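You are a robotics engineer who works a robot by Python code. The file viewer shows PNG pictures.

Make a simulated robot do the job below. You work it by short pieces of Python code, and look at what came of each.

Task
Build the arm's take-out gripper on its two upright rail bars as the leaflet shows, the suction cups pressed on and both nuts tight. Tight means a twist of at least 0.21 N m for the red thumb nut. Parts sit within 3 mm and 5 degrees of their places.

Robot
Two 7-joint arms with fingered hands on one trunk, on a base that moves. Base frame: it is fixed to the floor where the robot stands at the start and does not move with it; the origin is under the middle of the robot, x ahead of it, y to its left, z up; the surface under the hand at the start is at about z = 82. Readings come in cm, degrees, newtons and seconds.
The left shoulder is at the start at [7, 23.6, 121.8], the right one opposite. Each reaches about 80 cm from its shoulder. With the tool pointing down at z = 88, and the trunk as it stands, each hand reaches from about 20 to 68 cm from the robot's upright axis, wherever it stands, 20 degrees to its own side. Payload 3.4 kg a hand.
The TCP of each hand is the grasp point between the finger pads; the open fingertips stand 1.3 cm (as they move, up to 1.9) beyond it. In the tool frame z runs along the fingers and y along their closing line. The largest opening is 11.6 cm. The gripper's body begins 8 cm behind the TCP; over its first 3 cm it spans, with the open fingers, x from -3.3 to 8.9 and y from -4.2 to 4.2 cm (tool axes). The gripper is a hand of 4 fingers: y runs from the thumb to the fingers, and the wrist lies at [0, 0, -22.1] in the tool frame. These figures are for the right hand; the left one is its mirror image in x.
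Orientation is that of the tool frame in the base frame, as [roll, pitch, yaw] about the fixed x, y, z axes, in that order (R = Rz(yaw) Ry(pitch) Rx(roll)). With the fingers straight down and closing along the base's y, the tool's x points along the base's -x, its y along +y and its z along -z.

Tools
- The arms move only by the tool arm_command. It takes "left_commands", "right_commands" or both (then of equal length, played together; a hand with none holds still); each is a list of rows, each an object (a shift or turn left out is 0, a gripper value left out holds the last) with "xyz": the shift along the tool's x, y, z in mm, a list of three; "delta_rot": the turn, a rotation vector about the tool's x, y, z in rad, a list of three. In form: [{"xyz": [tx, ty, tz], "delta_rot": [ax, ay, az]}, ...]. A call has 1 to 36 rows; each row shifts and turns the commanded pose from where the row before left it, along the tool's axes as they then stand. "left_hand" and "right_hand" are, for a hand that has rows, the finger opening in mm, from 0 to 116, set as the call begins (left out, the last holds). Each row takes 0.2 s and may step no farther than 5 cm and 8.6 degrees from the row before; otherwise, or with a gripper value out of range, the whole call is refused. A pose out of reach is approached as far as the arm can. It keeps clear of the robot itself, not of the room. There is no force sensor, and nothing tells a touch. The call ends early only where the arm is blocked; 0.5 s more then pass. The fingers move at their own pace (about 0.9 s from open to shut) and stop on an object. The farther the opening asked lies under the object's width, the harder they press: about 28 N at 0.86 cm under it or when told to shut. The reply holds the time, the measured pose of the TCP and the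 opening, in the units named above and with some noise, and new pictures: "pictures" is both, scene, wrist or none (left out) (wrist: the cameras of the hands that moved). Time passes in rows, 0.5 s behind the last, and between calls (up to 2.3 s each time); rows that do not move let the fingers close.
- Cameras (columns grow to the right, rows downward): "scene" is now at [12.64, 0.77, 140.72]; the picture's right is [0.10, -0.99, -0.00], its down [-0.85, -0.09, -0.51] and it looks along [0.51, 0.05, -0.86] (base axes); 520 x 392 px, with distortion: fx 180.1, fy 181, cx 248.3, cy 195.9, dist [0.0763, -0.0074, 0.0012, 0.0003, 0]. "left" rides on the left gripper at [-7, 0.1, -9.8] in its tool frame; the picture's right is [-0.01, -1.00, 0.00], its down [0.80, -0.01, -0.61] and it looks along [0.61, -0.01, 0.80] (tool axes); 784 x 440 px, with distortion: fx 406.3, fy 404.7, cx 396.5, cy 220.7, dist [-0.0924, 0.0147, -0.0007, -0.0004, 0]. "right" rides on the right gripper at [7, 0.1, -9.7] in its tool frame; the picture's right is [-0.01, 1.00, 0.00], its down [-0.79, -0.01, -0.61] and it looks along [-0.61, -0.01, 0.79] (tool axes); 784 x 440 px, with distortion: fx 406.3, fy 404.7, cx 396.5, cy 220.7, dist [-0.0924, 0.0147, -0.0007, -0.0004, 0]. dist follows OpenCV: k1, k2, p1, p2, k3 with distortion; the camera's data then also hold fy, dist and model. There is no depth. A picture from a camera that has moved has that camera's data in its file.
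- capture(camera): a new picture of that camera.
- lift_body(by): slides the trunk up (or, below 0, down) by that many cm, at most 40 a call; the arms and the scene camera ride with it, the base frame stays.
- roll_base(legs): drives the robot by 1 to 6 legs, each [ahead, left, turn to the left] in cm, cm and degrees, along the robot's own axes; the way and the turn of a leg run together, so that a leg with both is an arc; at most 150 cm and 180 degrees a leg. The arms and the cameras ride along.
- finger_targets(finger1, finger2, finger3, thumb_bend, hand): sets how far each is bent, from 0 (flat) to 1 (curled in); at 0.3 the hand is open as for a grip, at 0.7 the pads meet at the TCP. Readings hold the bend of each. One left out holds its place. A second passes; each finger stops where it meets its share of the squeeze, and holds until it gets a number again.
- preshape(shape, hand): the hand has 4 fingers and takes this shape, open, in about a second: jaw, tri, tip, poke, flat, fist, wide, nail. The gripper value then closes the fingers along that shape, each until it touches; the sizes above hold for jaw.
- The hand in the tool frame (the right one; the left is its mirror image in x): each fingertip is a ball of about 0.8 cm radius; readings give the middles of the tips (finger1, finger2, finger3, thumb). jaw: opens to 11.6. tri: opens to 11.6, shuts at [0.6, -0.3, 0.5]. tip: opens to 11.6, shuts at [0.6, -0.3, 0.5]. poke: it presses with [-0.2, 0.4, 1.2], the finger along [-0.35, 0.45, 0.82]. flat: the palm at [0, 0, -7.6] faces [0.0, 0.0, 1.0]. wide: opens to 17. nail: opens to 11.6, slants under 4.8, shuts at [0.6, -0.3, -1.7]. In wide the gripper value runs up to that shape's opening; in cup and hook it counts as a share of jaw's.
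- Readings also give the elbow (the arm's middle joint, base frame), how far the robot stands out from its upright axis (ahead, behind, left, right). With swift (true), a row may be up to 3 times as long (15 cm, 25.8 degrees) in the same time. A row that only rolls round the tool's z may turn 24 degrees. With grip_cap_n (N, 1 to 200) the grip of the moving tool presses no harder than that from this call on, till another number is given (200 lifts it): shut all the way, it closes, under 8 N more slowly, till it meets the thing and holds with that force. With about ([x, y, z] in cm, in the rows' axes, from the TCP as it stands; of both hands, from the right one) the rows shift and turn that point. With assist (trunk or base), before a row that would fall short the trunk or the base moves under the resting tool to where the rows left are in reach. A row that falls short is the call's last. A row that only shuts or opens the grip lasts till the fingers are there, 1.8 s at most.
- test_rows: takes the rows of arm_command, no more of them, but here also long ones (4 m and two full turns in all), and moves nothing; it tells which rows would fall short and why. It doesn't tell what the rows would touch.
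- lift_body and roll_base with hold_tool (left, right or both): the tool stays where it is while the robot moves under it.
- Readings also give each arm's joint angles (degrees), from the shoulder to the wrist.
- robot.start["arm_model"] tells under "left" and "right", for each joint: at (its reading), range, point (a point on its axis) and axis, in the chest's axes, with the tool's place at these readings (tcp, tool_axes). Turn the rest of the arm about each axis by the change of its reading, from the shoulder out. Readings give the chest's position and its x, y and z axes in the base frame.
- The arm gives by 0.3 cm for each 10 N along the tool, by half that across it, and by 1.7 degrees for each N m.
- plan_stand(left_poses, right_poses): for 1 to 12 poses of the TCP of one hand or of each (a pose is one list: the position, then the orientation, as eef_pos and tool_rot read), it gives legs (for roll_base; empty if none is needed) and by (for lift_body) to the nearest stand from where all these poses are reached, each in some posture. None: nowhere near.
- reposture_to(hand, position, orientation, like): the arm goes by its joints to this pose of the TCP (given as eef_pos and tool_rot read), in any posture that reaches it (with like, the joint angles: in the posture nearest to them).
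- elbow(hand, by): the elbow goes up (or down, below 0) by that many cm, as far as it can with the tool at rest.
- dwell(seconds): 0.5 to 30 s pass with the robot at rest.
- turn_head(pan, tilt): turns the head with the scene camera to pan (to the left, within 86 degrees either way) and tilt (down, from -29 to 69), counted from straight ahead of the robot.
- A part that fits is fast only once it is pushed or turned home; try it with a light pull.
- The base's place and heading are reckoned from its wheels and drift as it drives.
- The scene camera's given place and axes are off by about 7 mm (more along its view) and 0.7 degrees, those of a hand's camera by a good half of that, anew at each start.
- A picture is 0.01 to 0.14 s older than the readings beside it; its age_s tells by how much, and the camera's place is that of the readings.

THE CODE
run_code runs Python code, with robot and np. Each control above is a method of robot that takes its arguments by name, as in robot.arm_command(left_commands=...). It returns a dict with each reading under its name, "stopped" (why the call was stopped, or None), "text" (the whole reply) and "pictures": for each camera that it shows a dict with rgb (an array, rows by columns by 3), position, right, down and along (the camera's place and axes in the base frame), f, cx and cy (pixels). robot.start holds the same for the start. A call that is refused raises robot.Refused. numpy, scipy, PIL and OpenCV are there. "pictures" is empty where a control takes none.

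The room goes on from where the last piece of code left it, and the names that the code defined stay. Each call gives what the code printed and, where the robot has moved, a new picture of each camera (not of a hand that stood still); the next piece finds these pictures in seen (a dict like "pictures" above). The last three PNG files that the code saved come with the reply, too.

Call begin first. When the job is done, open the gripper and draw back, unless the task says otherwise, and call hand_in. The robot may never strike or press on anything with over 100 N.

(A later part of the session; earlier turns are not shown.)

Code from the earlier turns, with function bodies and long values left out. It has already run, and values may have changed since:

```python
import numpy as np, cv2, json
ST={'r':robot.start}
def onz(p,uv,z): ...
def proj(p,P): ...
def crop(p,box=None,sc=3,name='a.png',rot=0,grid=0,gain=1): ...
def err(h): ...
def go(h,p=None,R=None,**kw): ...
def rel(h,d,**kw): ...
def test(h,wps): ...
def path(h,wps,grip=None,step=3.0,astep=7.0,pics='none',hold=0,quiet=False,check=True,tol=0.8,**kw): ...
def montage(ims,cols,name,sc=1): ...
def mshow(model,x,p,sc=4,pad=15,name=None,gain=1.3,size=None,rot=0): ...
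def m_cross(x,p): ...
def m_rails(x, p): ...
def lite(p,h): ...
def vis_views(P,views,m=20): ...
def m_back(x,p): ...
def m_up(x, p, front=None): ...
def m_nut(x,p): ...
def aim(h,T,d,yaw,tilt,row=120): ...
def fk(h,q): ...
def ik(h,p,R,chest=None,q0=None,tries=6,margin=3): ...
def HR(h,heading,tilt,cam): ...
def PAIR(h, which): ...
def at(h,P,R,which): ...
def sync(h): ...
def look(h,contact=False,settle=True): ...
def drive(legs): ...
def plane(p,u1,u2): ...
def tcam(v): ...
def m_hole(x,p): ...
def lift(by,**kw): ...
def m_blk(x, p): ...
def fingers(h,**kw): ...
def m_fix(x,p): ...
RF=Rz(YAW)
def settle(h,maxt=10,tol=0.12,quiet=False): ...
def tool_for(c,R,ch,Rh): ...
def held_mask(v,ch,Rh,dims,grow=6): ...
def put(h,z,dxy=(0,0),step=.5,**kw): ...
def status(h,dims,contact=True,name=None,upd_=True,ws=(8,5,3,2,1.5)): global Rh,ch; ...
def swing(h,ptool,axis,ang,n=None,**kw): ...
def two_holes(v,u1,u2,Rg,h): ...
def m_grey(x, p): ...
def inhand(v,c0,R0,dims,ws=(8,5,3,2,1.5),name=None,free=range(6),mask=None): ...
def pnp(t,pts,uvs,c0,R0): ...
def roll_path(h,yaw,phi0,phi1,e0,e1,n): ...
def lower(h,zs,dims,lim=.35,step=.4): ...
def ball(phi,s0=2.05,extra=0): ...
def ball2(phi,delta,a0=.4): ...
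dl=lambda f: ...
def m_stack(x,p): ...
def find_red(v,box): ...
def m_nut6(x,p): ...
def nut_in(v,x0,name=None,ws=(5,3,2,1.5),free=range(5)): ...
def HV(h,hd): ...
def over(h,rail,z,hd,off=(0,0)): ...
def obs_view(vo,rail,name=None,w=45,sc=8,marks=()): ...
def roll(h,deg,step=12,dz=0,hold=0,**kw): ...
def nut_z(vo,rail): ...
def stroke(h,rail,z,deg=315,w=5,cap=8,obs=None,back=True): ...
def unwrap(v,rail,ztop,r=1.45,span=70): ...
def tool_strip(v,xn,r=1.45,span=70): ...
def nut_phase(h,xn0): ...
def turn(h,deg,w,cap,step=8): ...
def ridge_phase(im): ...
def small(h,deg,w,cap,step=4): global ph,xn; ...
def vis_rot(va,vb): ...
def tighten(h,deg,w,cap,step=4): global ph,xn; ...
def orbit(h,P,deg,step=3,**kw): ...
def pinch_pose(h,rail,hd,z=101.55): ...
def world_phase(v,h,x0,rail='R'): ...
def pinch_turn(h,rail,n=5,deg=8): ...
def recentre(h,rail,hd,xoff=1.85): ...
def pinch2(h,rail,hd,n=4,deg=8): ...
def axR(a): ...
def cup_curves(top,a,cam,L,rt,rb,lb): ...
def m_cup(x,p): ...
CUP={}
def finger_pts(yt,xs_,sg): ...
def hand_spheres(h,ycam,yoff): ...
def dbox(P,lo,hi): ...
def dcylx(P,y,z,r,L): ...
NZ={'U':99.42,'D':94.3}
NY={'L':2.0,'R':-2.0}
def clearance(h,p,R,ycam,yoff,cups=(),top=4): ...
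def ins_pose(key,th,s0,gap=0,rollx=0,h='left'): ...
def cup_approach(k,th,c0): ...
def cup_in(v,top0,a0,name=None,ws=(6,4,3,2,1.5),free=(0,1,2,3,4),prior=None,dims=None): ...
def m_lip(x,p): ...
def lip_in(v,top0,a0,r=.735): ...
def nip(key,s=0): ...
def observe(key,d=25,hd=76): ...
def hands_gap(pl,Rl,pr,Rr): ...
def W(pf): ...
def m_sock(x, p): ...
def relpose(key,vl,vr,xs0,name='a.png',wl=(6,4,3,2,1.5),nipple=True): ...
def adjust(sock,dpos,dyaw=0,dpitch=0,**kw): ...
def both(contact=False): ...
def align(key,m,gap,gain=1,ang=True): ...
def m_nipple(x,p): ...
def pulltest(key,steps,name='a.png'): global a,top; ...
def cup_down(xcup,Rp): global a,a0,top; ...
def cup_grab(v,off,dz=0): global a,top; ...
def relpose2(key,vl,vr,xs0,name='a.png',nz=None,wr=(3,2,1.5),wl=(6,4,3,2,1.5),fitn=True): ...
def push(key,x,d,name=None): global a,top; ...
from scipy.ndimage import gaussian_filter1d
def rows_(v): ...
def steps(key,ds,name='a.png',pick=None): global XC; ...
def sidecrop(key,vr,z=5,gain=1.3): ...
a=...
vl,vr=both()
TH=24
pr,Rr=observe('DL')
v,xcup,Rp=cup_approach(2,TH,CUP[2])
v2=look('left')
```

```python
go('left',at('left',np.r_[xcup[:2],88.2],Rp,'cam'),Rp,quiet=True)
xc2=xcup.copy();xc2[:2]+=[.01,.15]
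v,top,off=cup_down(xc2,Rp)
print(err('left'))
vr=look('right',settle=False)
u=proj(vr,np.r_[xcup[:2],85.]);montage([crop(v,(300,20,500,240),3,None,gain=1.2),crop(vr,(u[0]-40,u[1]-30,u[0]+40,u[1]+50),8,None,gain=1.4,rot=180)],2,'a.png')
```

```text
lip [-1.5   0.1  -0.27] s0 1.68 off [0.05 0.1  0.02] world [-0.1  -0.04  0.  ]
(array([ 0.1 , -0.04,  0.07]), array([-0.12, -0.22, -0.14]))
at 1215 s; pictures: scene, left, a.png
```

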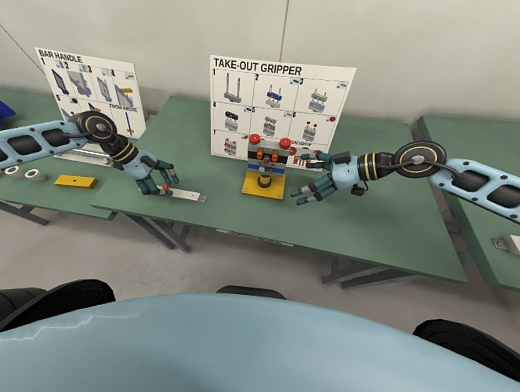

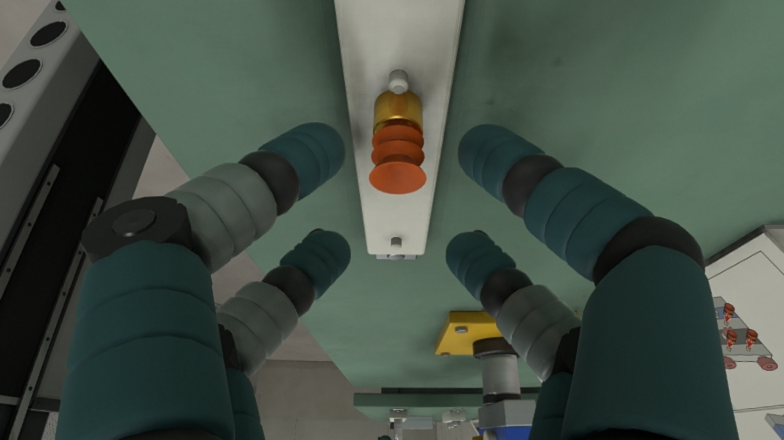

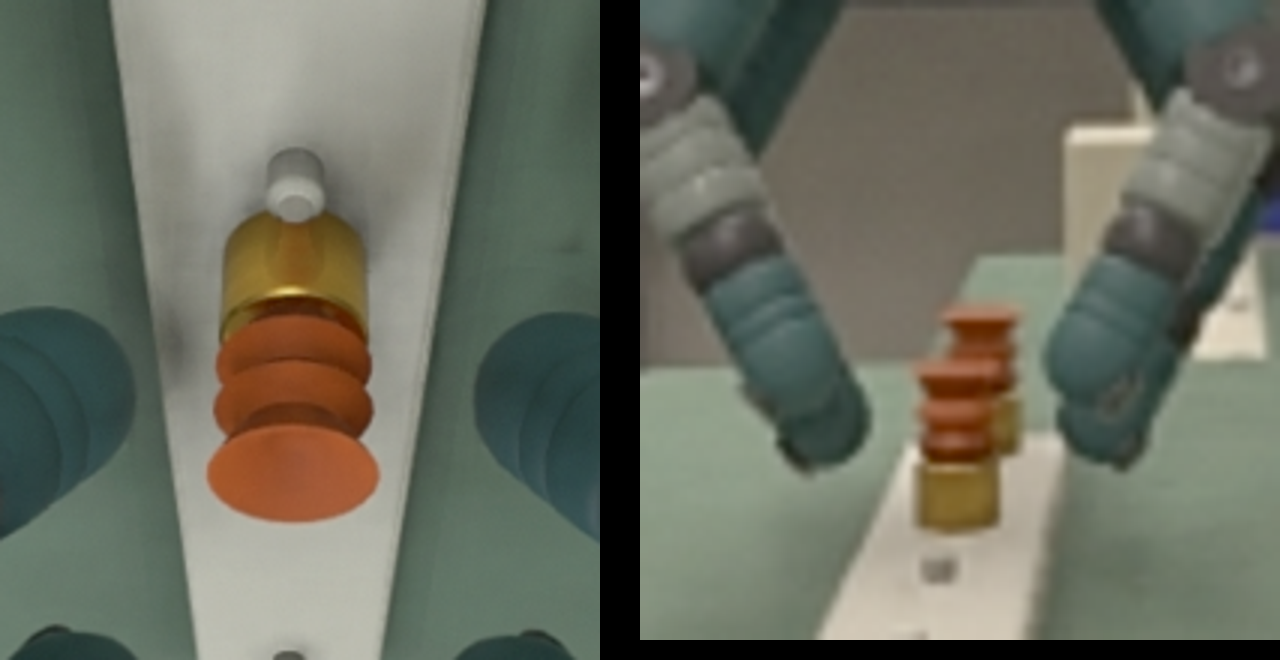

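```python
off2=v['tR'].T@np.array([-.1,.06,0])
v=cup_grab(v,off2,-.05)
```

```text
[[-1.95, 1.46, 0.38], [1.96, 0.7, 0.39], [1.91, -0.31, 0.46], [-1.92, -1.03, 0.4]] (array([-0.02, -0.17,  0.12]), array([-0.12, -0.22, -0.14]))
cup top [-1.42  0.31 -0.44] axis [ 0.43  0.04 -0.9 ] theta 25.5 side 2.3 s0 1.48 axis off pinch [0.02 0.27 0.02]
cup top [-1.42  0.32 -0.45] axis [ 0.43  0.04 -0.9 ] theta 25.4 side 2.5 s0 1.47 axis off pinch [0.02 0.27 0.02]
at 1222 s; pictures: scene, left, a.png
```

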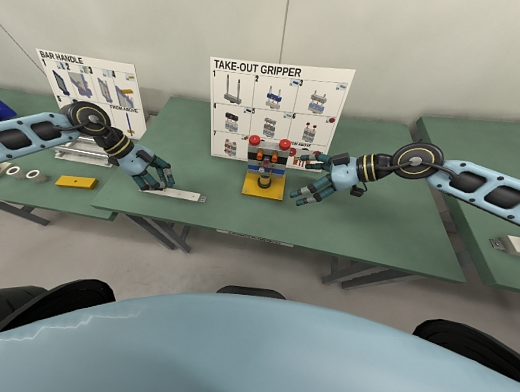

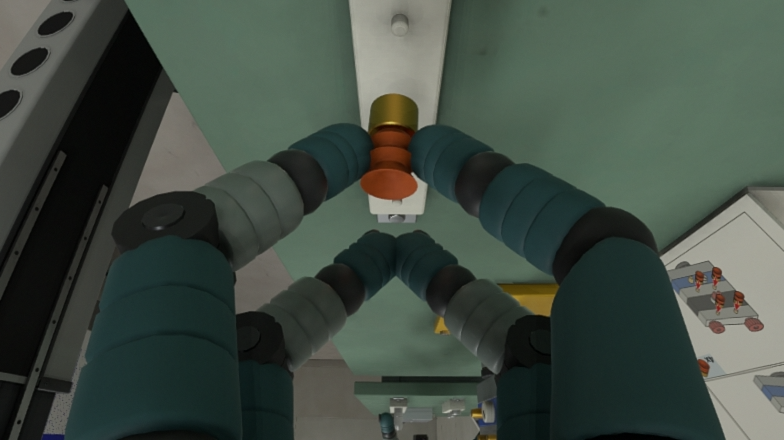

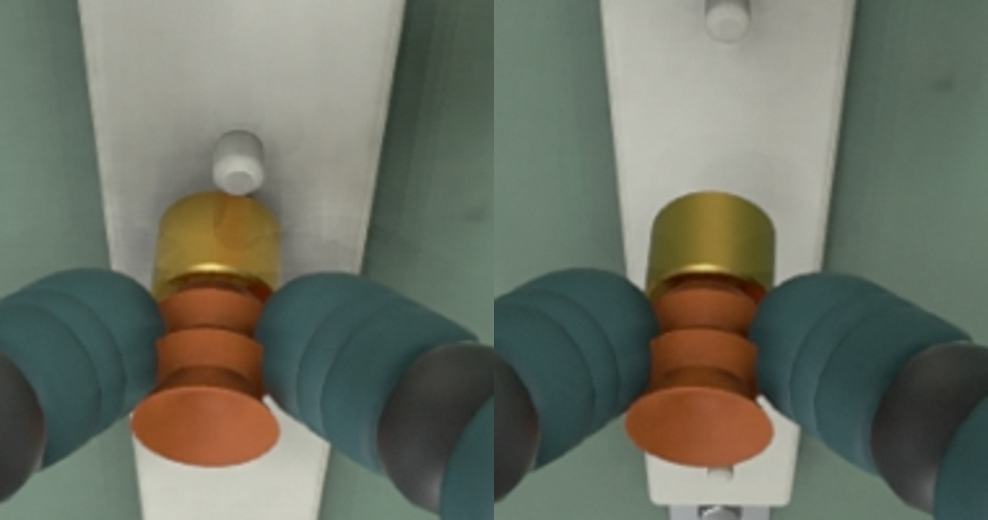

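```python
def ins2(key,th,gap):
    p,R=ins_pose(key,th,1.5,gap);E=top-a*2.5
    return W([-1.28-gap,NY[key[1]],NZ[key[0]]])-R@E,R
print(ins2('DL',25,3)[0],ins_pose('DL',25,1.5,3)[0])
rel('left',[0,0,4],quiet=True)
path('left',[([31,22,97],HR('left',-96,40,'near')),([29,13,99],HR('left',20,50,'far')),ins2('DL',25,6.0),ins2('DL',25,3.2)],quiet=True)
vl,vr=both()
top,a=cup_in(vl,top,a,dims=[2.5,.735,.67,1.1])
m=relpose2('DL',vl,vr,[-4.48,2,NZ['D']-.1,0,0,.67,.735,2.5],wr=(6,4,3,2,1.5))
```

```text
[32.78  1.49 92.8 ] [32.74  1.71 92.79]
Traceback (most recent call last):
  File "code151", line 6, in <module>
    path('left',[([31,22,97],HR('left',-96,40,'near')),([29,13,99],HR('left',20,50,'far')),ins2('DL',25,6.0),ins2('DL',25,3.2)],quiet=True)
    ~~~~^^^^^^^^^^^^^^^^^^^^^^^^^^^^^^^^^^^^^^^^^^^^^^^^^^^^^^^^^^^^^^^^^^^^^^^^^^^^^^^^^^^^^^^^^^^^^^^^^^^^^^^^^^^^^^^^^^^^^^^^^^^^^^^^^^^
  File "code9", line 9, in path
    if 'every row is in reach' not in t: raise Short('not moved: '+t)
                                         ^^^^^^^^^^^^^^^^^^^^^^^^^^^^
Short: not moved: left hand would fall short: row 3, 4 (row 3: joint 4 at its end (1 is at the shoulder); short by 1.0 cm and 12.0 degrees; another posture of the arm reaches the last pose; with assist the robot looks for a place from which the rows are in reach)
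left fingertips at the last pose, as now bent (base frame): [[33.9, 2.8, 94.3], [32.2, 2.1, 90.9], [32.1, 1.1, 90.9], [33.7, 0.5, 94.3]]
at 1223 s; pictures: scene, left
```

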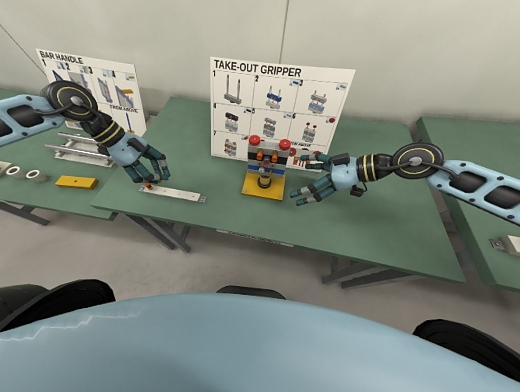

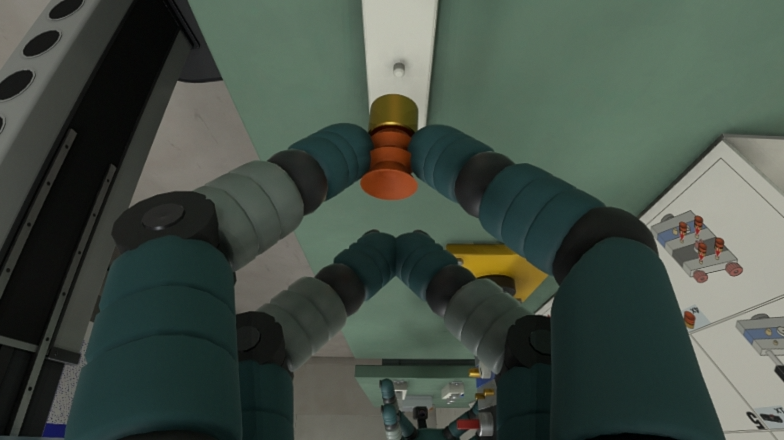

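```python
w1=[([31,20,98],HR('left',-96,40,'near')),([30,12,101],HR('left',20,45,'far')),ins_pose('UL',39,1.6,6.0),ins2('DL',25,5.5),ins2('DL',25,3.2)]
print(test('left',w1))
```

```text
every row is in reach
left fingertips at the last pose, as now bent (base frame): [[33.9, 2.8, 94.3], [32.2, 2.1, 90.9], [32.1, 1.1, 90.9], [33.7, 0.5, 94.3]]
at 1223 s; pictures: scene
```

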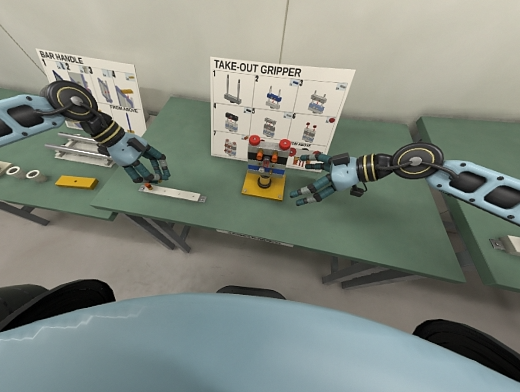

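```python
path('left',w1,quiet=True)
vl,vr=both()
top,a=cup_in(vl,top,a,dims=[2.5,.735,.67,1.1])
m=relpose2('DL',vl,vr,[-4.48,2,NZ['D']-.1,0,0,.67,.735,2.5],wr=(6,4,3,2,1.5))
print(ST['r']['left_joints'] if 'left_joints' in ST['r'] else [k for k in ST['r'] if 'left' in k], err('left'))
```

```text
cup top [-1.34  0.28 -0.39] axis [ 0.44  0.01 -0.9 ] theta 26.3 side 0.5 s0 1.5 axis off pinch [0.1  0.27 0.05]
left view : nipple [-2.17  1.99 94.3 ] socket [-3.9   1.99 94.12] yaw -0.3 pitch -19.2  dy -0.000
right view: nipple [-2.17  2.   94.26] socket [-4.35  2.   94.37] pitch -3.5  dz 0.115 gap 2.18
['left_eef_pos', 'left_tool_rot', 'left_grip_width', 'left_shape', 'left_bend', 'left_fingertips', 'left_joint angles', 'left_elbow', 'trunk travel left (down, up)'] (array([-0.04, -0.02, -0.2 ]), array([0.09, 0.16, 0.07]))
at 1230 s; pictures: scene, left, a.png
```

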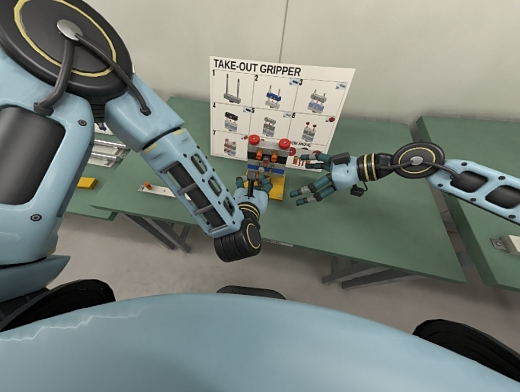

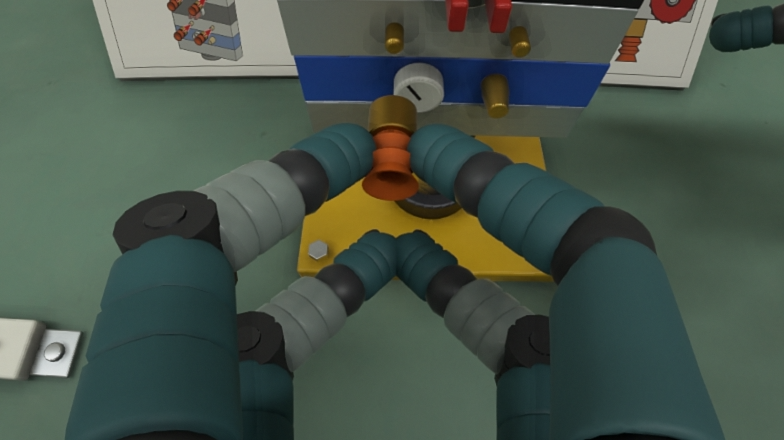

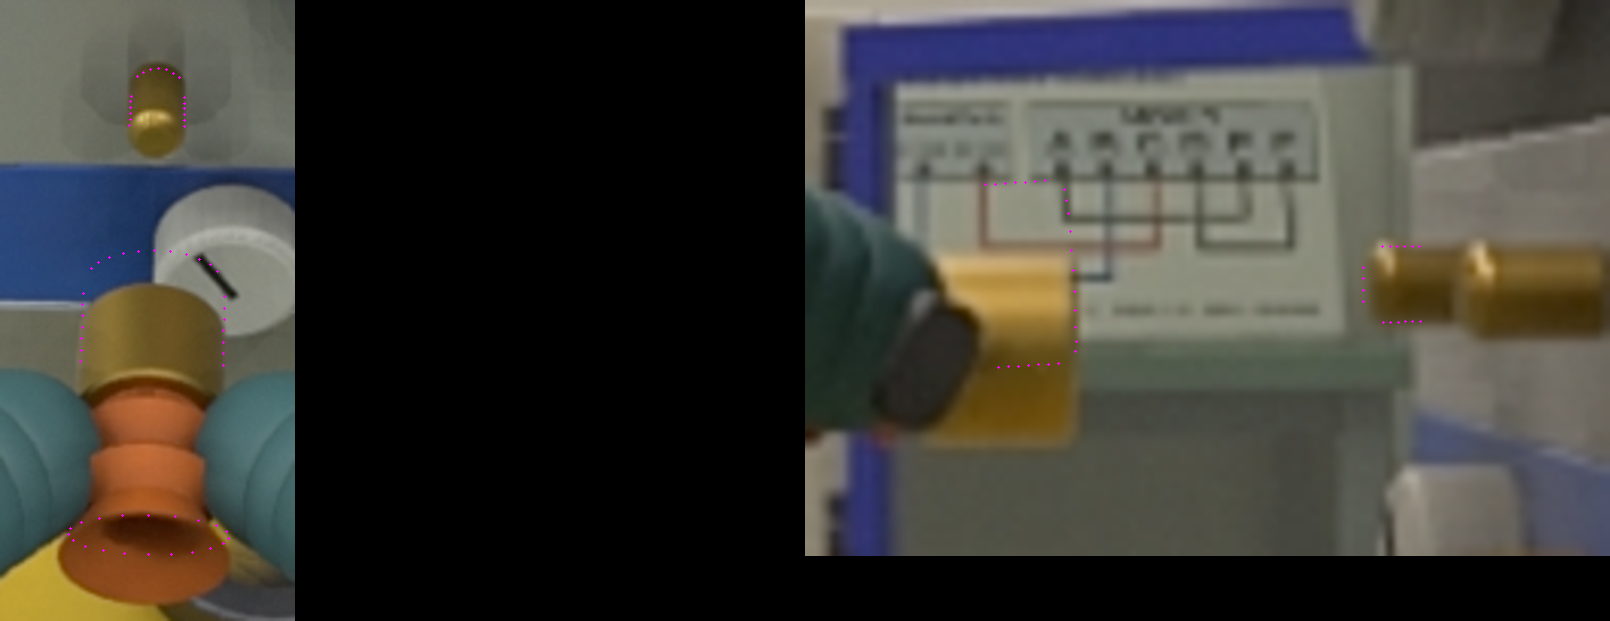

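```python
m=relpose2('DL',vl,vr,[-4.35,2,93.8,0,0,.67,.735,2.5]);print(ST['r']['left_joint angles'])
```

```text
left view : nipple [-2.17  1.99 94.3 ] socket [-4.48  2.01 94.05] yaw -0.3 pitch -1.7  dy 0.019
right view: nipple [-2.17  2.   94.26] socket [-4.35  2.   93.83] pitch 0.6  dz -0.427 gap 2.18
[113.2, 0.5, -131.7, 133.7, -151.0, 92.3, 53.6]
at 1230 s; pictures: a.png
```

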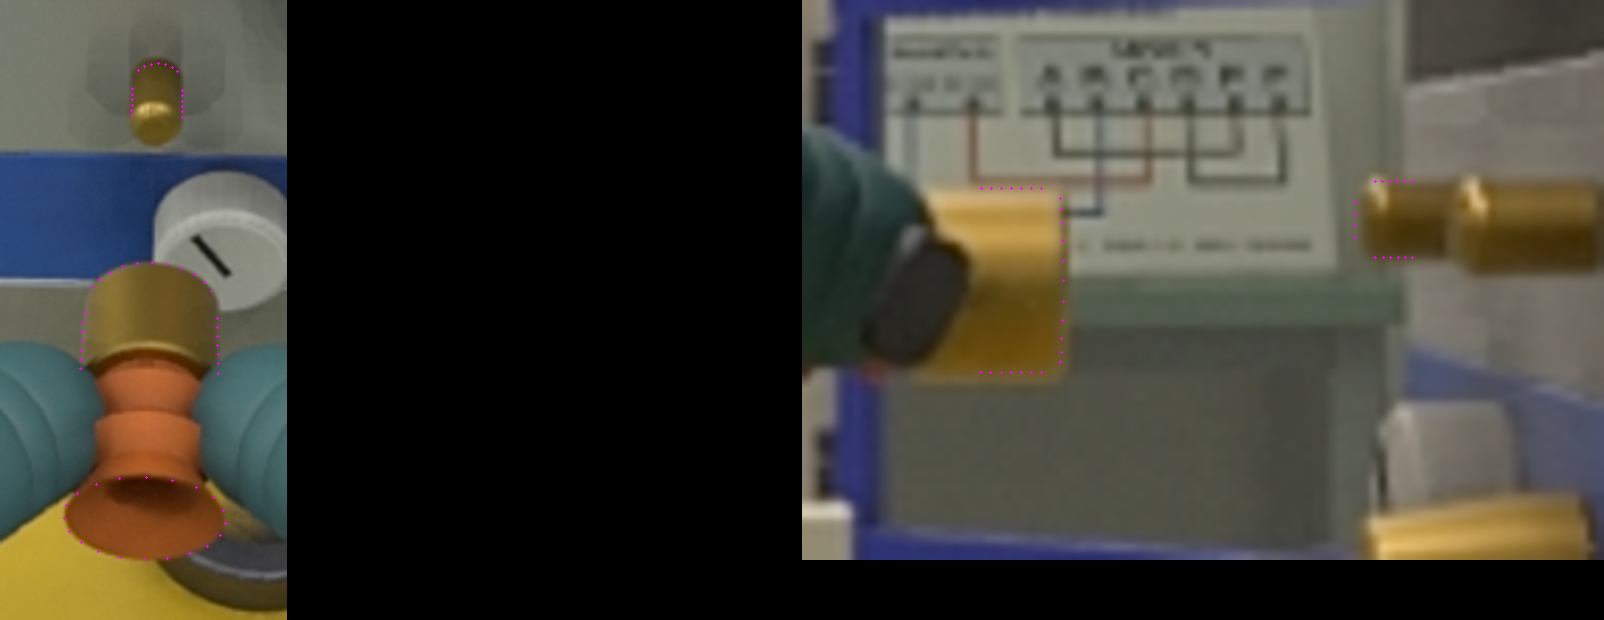

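```python
nl,nr,sl,sr=m;sr[2]-=.03
x=align('DL',(nl,nr,sl,sr),0.8,ang=False);x[2]=94.26;x[3:5]=0
vl,vr=both()
m=relpose2('DL',vl,vr,x,nz=94.26);print(RF.T@err('left')[0])
```

```text
left view : nipple [-2.17  1.98 94.26] socket [-3.11  2.02 94.65] yaw -0.2 pitch -1.5  dy 0.043
right view: nipple [-2.17  2.   94.26] socket [-2.92  1.99 94.42] pitch -0.0  dz 0.162 gap 0.75
[ 0.03 -0.01  0.01]
at 1232 s; pictures: scene, left, a.png
```

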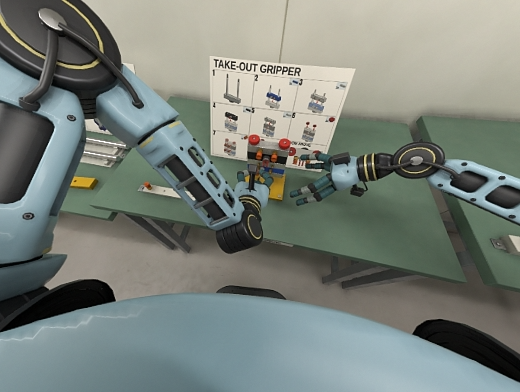

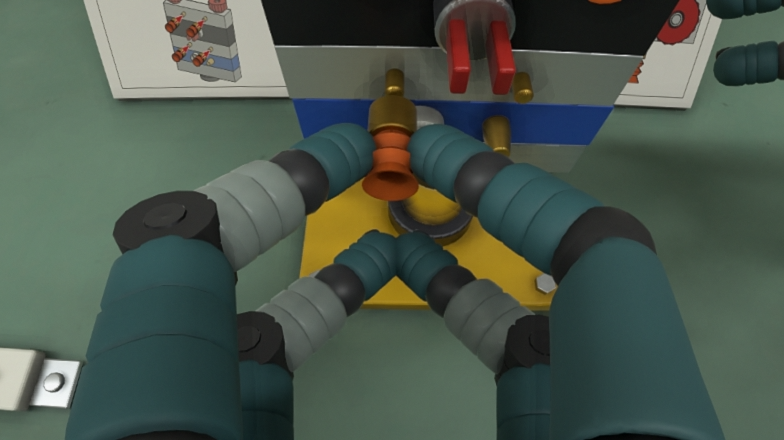

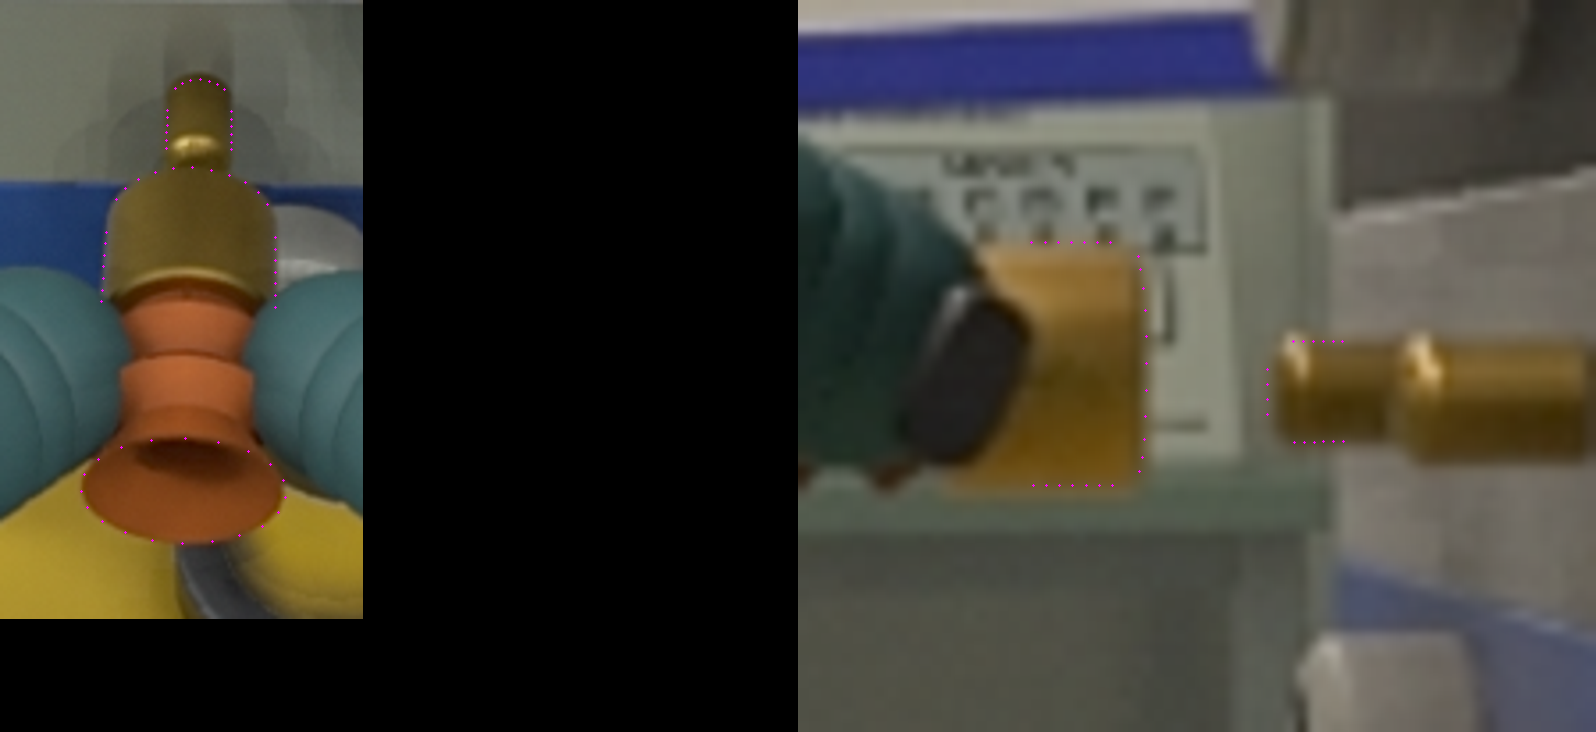

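```python
nl,nr,sl,sr=m;sr[2]-=.04
x=align('DL',(nl,nr,sl,sr),0.25,gain=.9,ang=False);x[3:5]=0;x[2]=94.27
vl,vr=both()
m=relpose2('DL',vl,vr,x,nz=94.26,wl=(3,2,1.5));print(RF.T@err('left')[0])
```

```text
left view : nipple [-2.17  1.99 94.26] socket [-2.6  2.  94.6] yaw -0.4 pitch -1.7  dy 0.011
right view: nipple [-2.17  2.   94.27] socket [-2.46  1.98 94.39] pitch 0.2  dz 0.117 gap 0.29
[-0.06  0.06  0.1 ]
at 1234 s; pictures: scene, left, a.png
```

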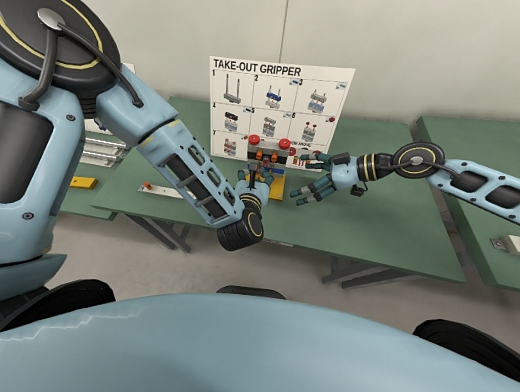

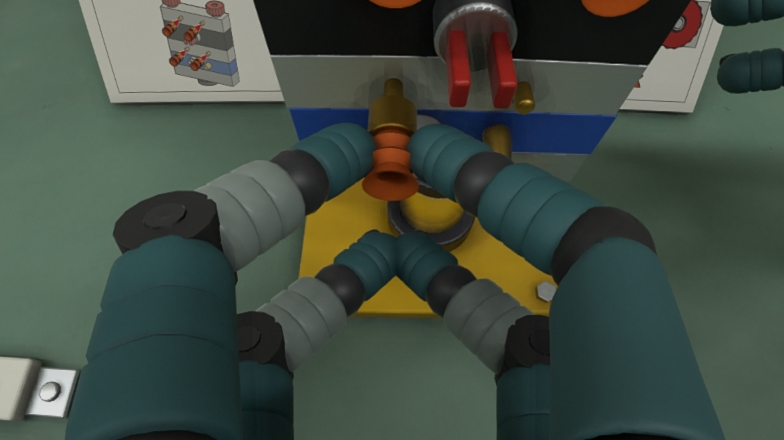

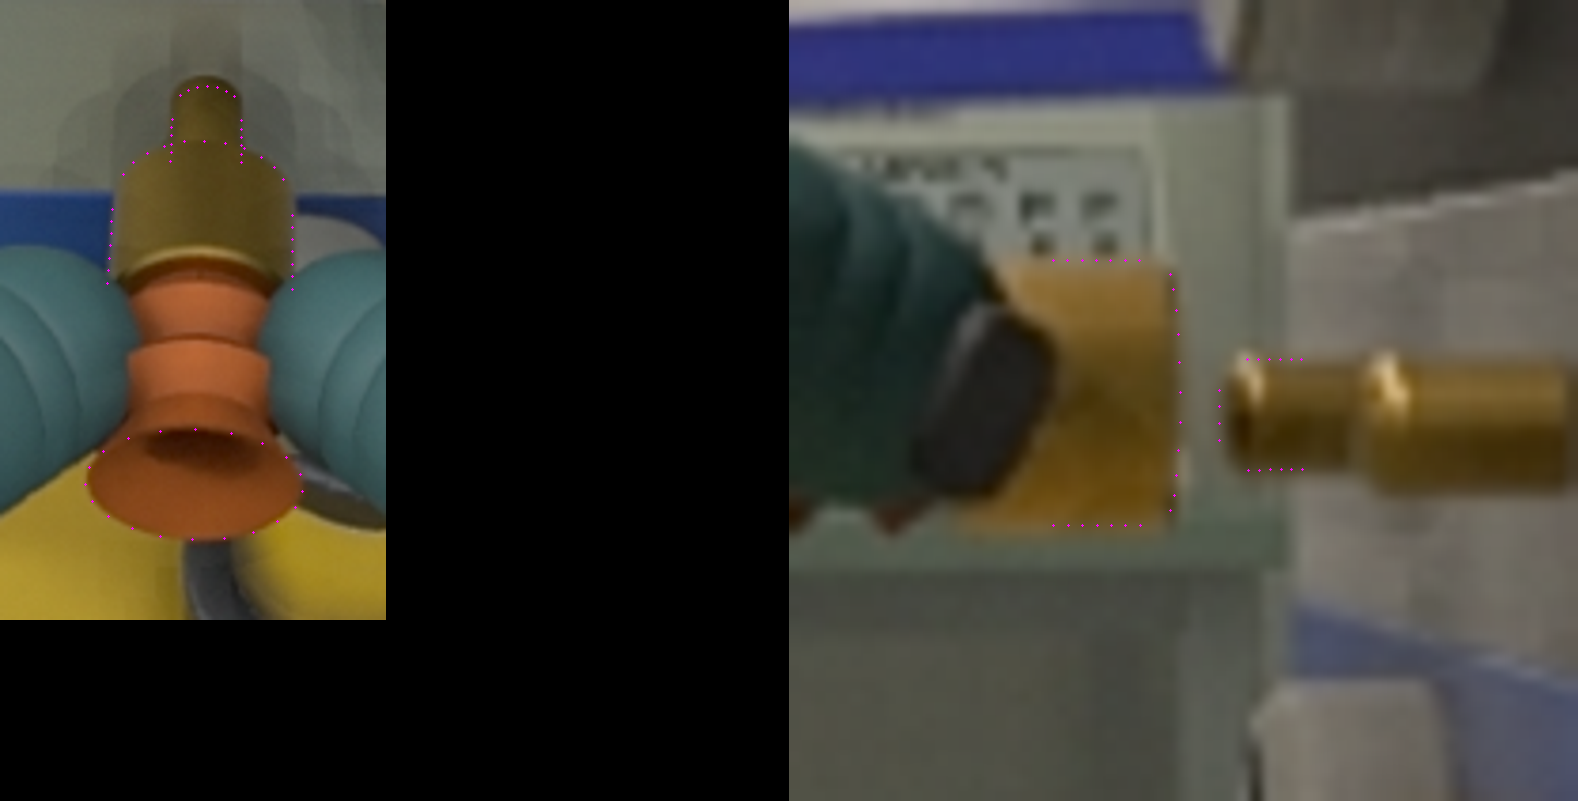

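```python
x=np.array(m[3]);x=push('DL',x,[.15,0,-.09],name='b.png')
```

```text
socket end 1.00 from face, z 94.32 pitch 0.3 | hand err [-0.04 -0.    0.01] | cup top [-1.4   0.29 -0.46] axis [ 0.42  0.01 -0.91] theta 24.5 side 0.6 s0 1.47 axis off pinch [0.05 0.28 0.03]
at 1235 s; pictures: scene, b.png
```

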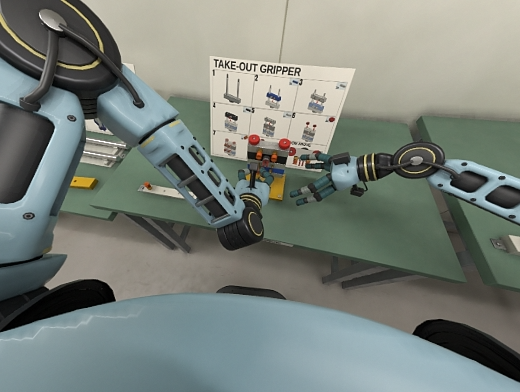

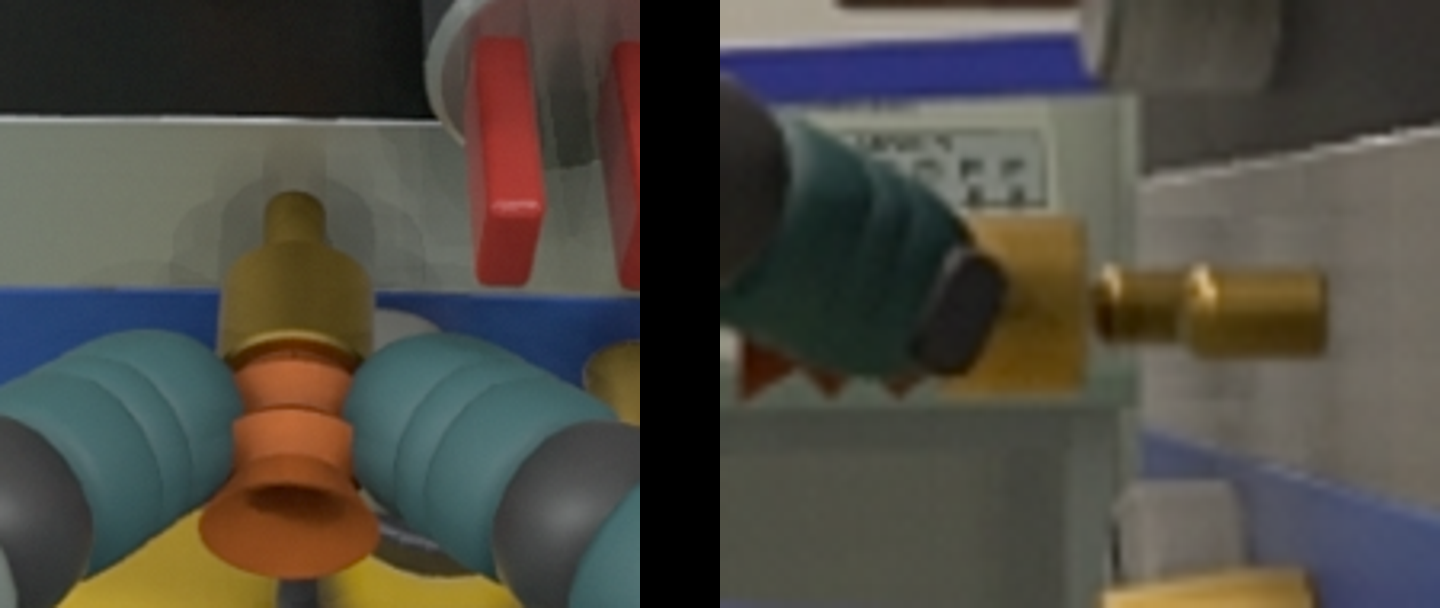

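```python
x=push('DL',x,[.5,0,0],name='a.png')
x=push('DL',x,[.4,0,0],name='b.png')
```

```text
socket end 0.57 from face, z 94.29 pitch -0.0 | hand err [-0.01  0.03  0.02] | cup top [-1.42  0.29 -0.48] axis [ 0.41  0.01 -0.91] theta 24.2 side 0.7 s0 1.45 axis off pinch [0.04 0.27 0.02]
socket end 0.22 from face, z 94.30 pitch 0.3 | hand err [-0.15  0.04 -0.03] | cup top [-1.42  0.27 -0.48] axis [ 0.39  0.   -0.92] theta 23.1 side 0.2 s0 1.46 axis off pinch [0.05 0.27 0.02]
at 1238 s; pictures: scene, left, a.png, b.png
```

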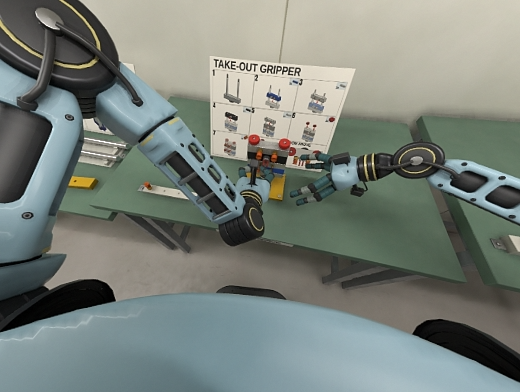

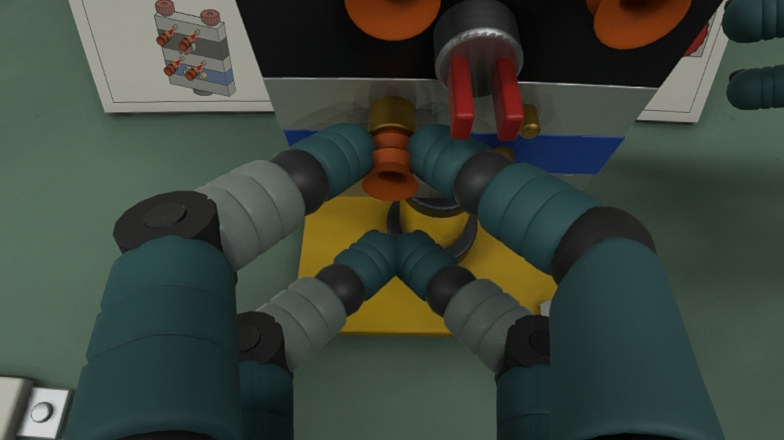

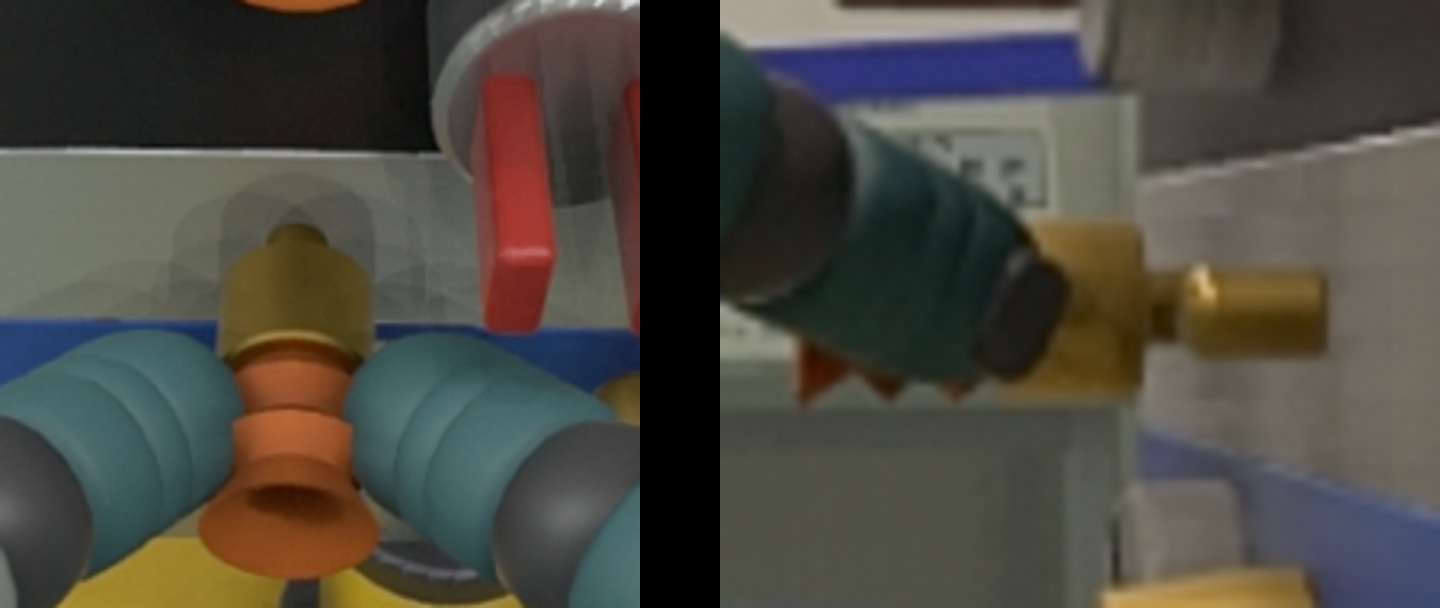

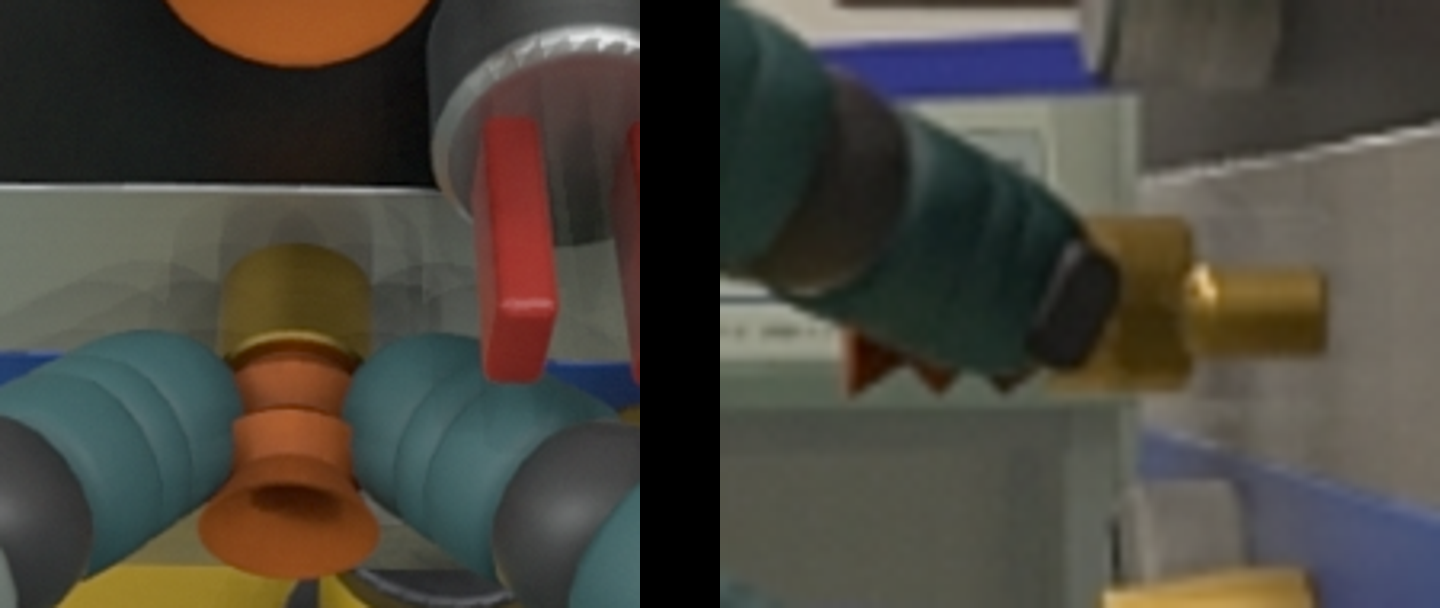

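```python
def rows_(v,col=None):
    col=col or COL
    im=v['rgb'].astype(float)
    c=im[:,col-5:col+6].mean(1);yb=c[:,0]-c[:,2]
    pk=lambda g,i:i+(g[i-1]-g[i+1])/(2*(g[i-1]-2*g[i]+g[i+1]))
    g=np.gradient(gaussian_filter1d(yb,.7));i=84+np.argmax(g[84:112]);s=pk(g,i)
    L=im[:,col-20:col+20].mean((1,2));g=np.gradient(gaussian_filter1d(L,.7));j=60+np.argmax(g[60:int(s)-3]);b=pk(g,j)
    return s,b
COL=393;XC=-.2
steps('DL',[0,.2,.15,.2,.15],pick=[1,2,4])
```

```text
cmd -0.20  socket row 95.75 bar row 77.53 diff 18.22 | err [-0.15  0.04 -0.03]
cmd 0.00  socket row 95.40 bar row 80.94 diff 14.46 | err [-0.08  0.06 -0.07]
cmd 0.15  socket row 96.80 bar row 82.83 diff 13.98 | err [-0.2   0.06 -0.03]
cmd 0.35  socket row 97.56 bar row 83.29 diff 14.28 | err [-0.32 -0.03  0.04]
cmd 0.50  socket row 98.42 bar row 84.20 diff 14.22 | err [-0.44 -0.02  0.04]
at 1243 s; pictures: scene, left, a.png
```

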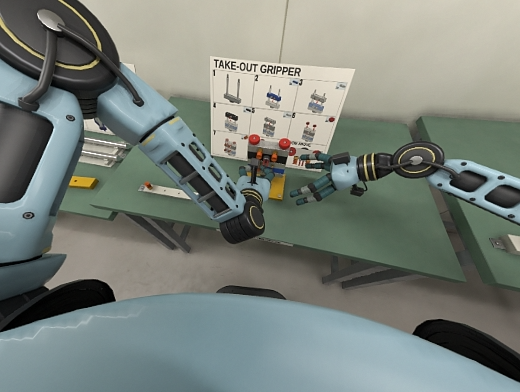

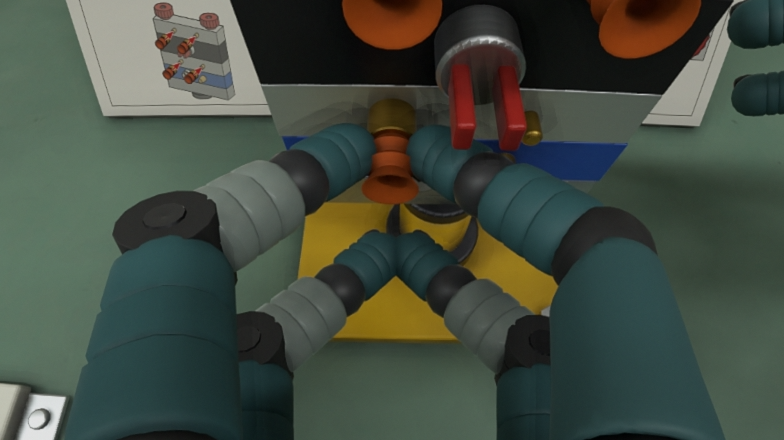

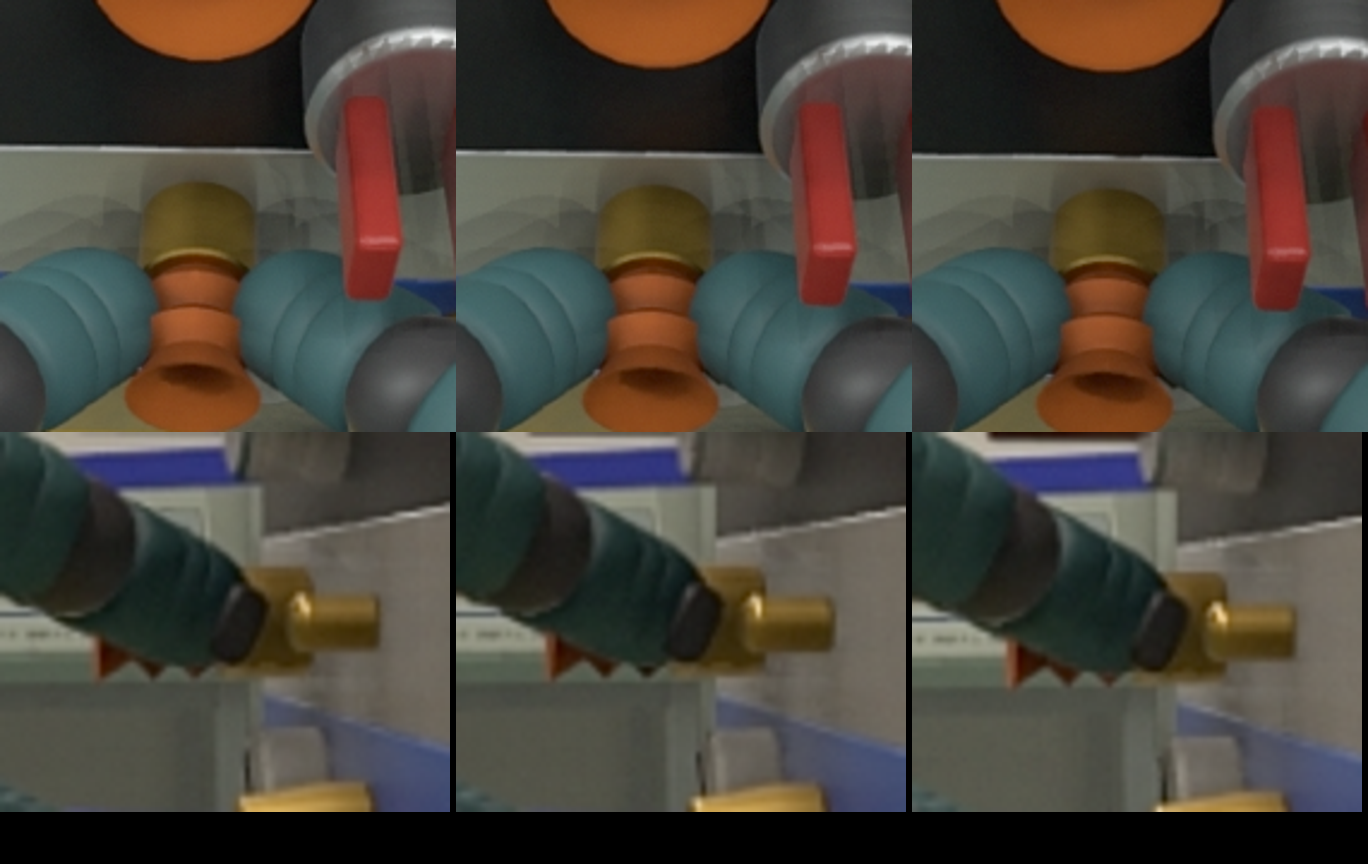

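```python
steps('DL',[-.4,-.1,-.1,-.1],pick=[0,2,3])
```

```text
cmd 0.10  socket row 96.53 bar row 82.56 diff 13.97 | err [-0.1   0.    0.04]
cmd -0.00  socket row 95.52 bar row 81.25 diff 14.27 | err [-0.1  -0.   -0.05]
cmd -0.10  socket row 94.19 bar row 80.14 diff 14.05 | err [-0.03 -0.   -0.06]
cmd -0.20  socket row 93.53 bar row 79.39 diff 14.14 | err [ 0.16 -0.04 -0.02]
at 1248 s; pictures: scene, a.png
```

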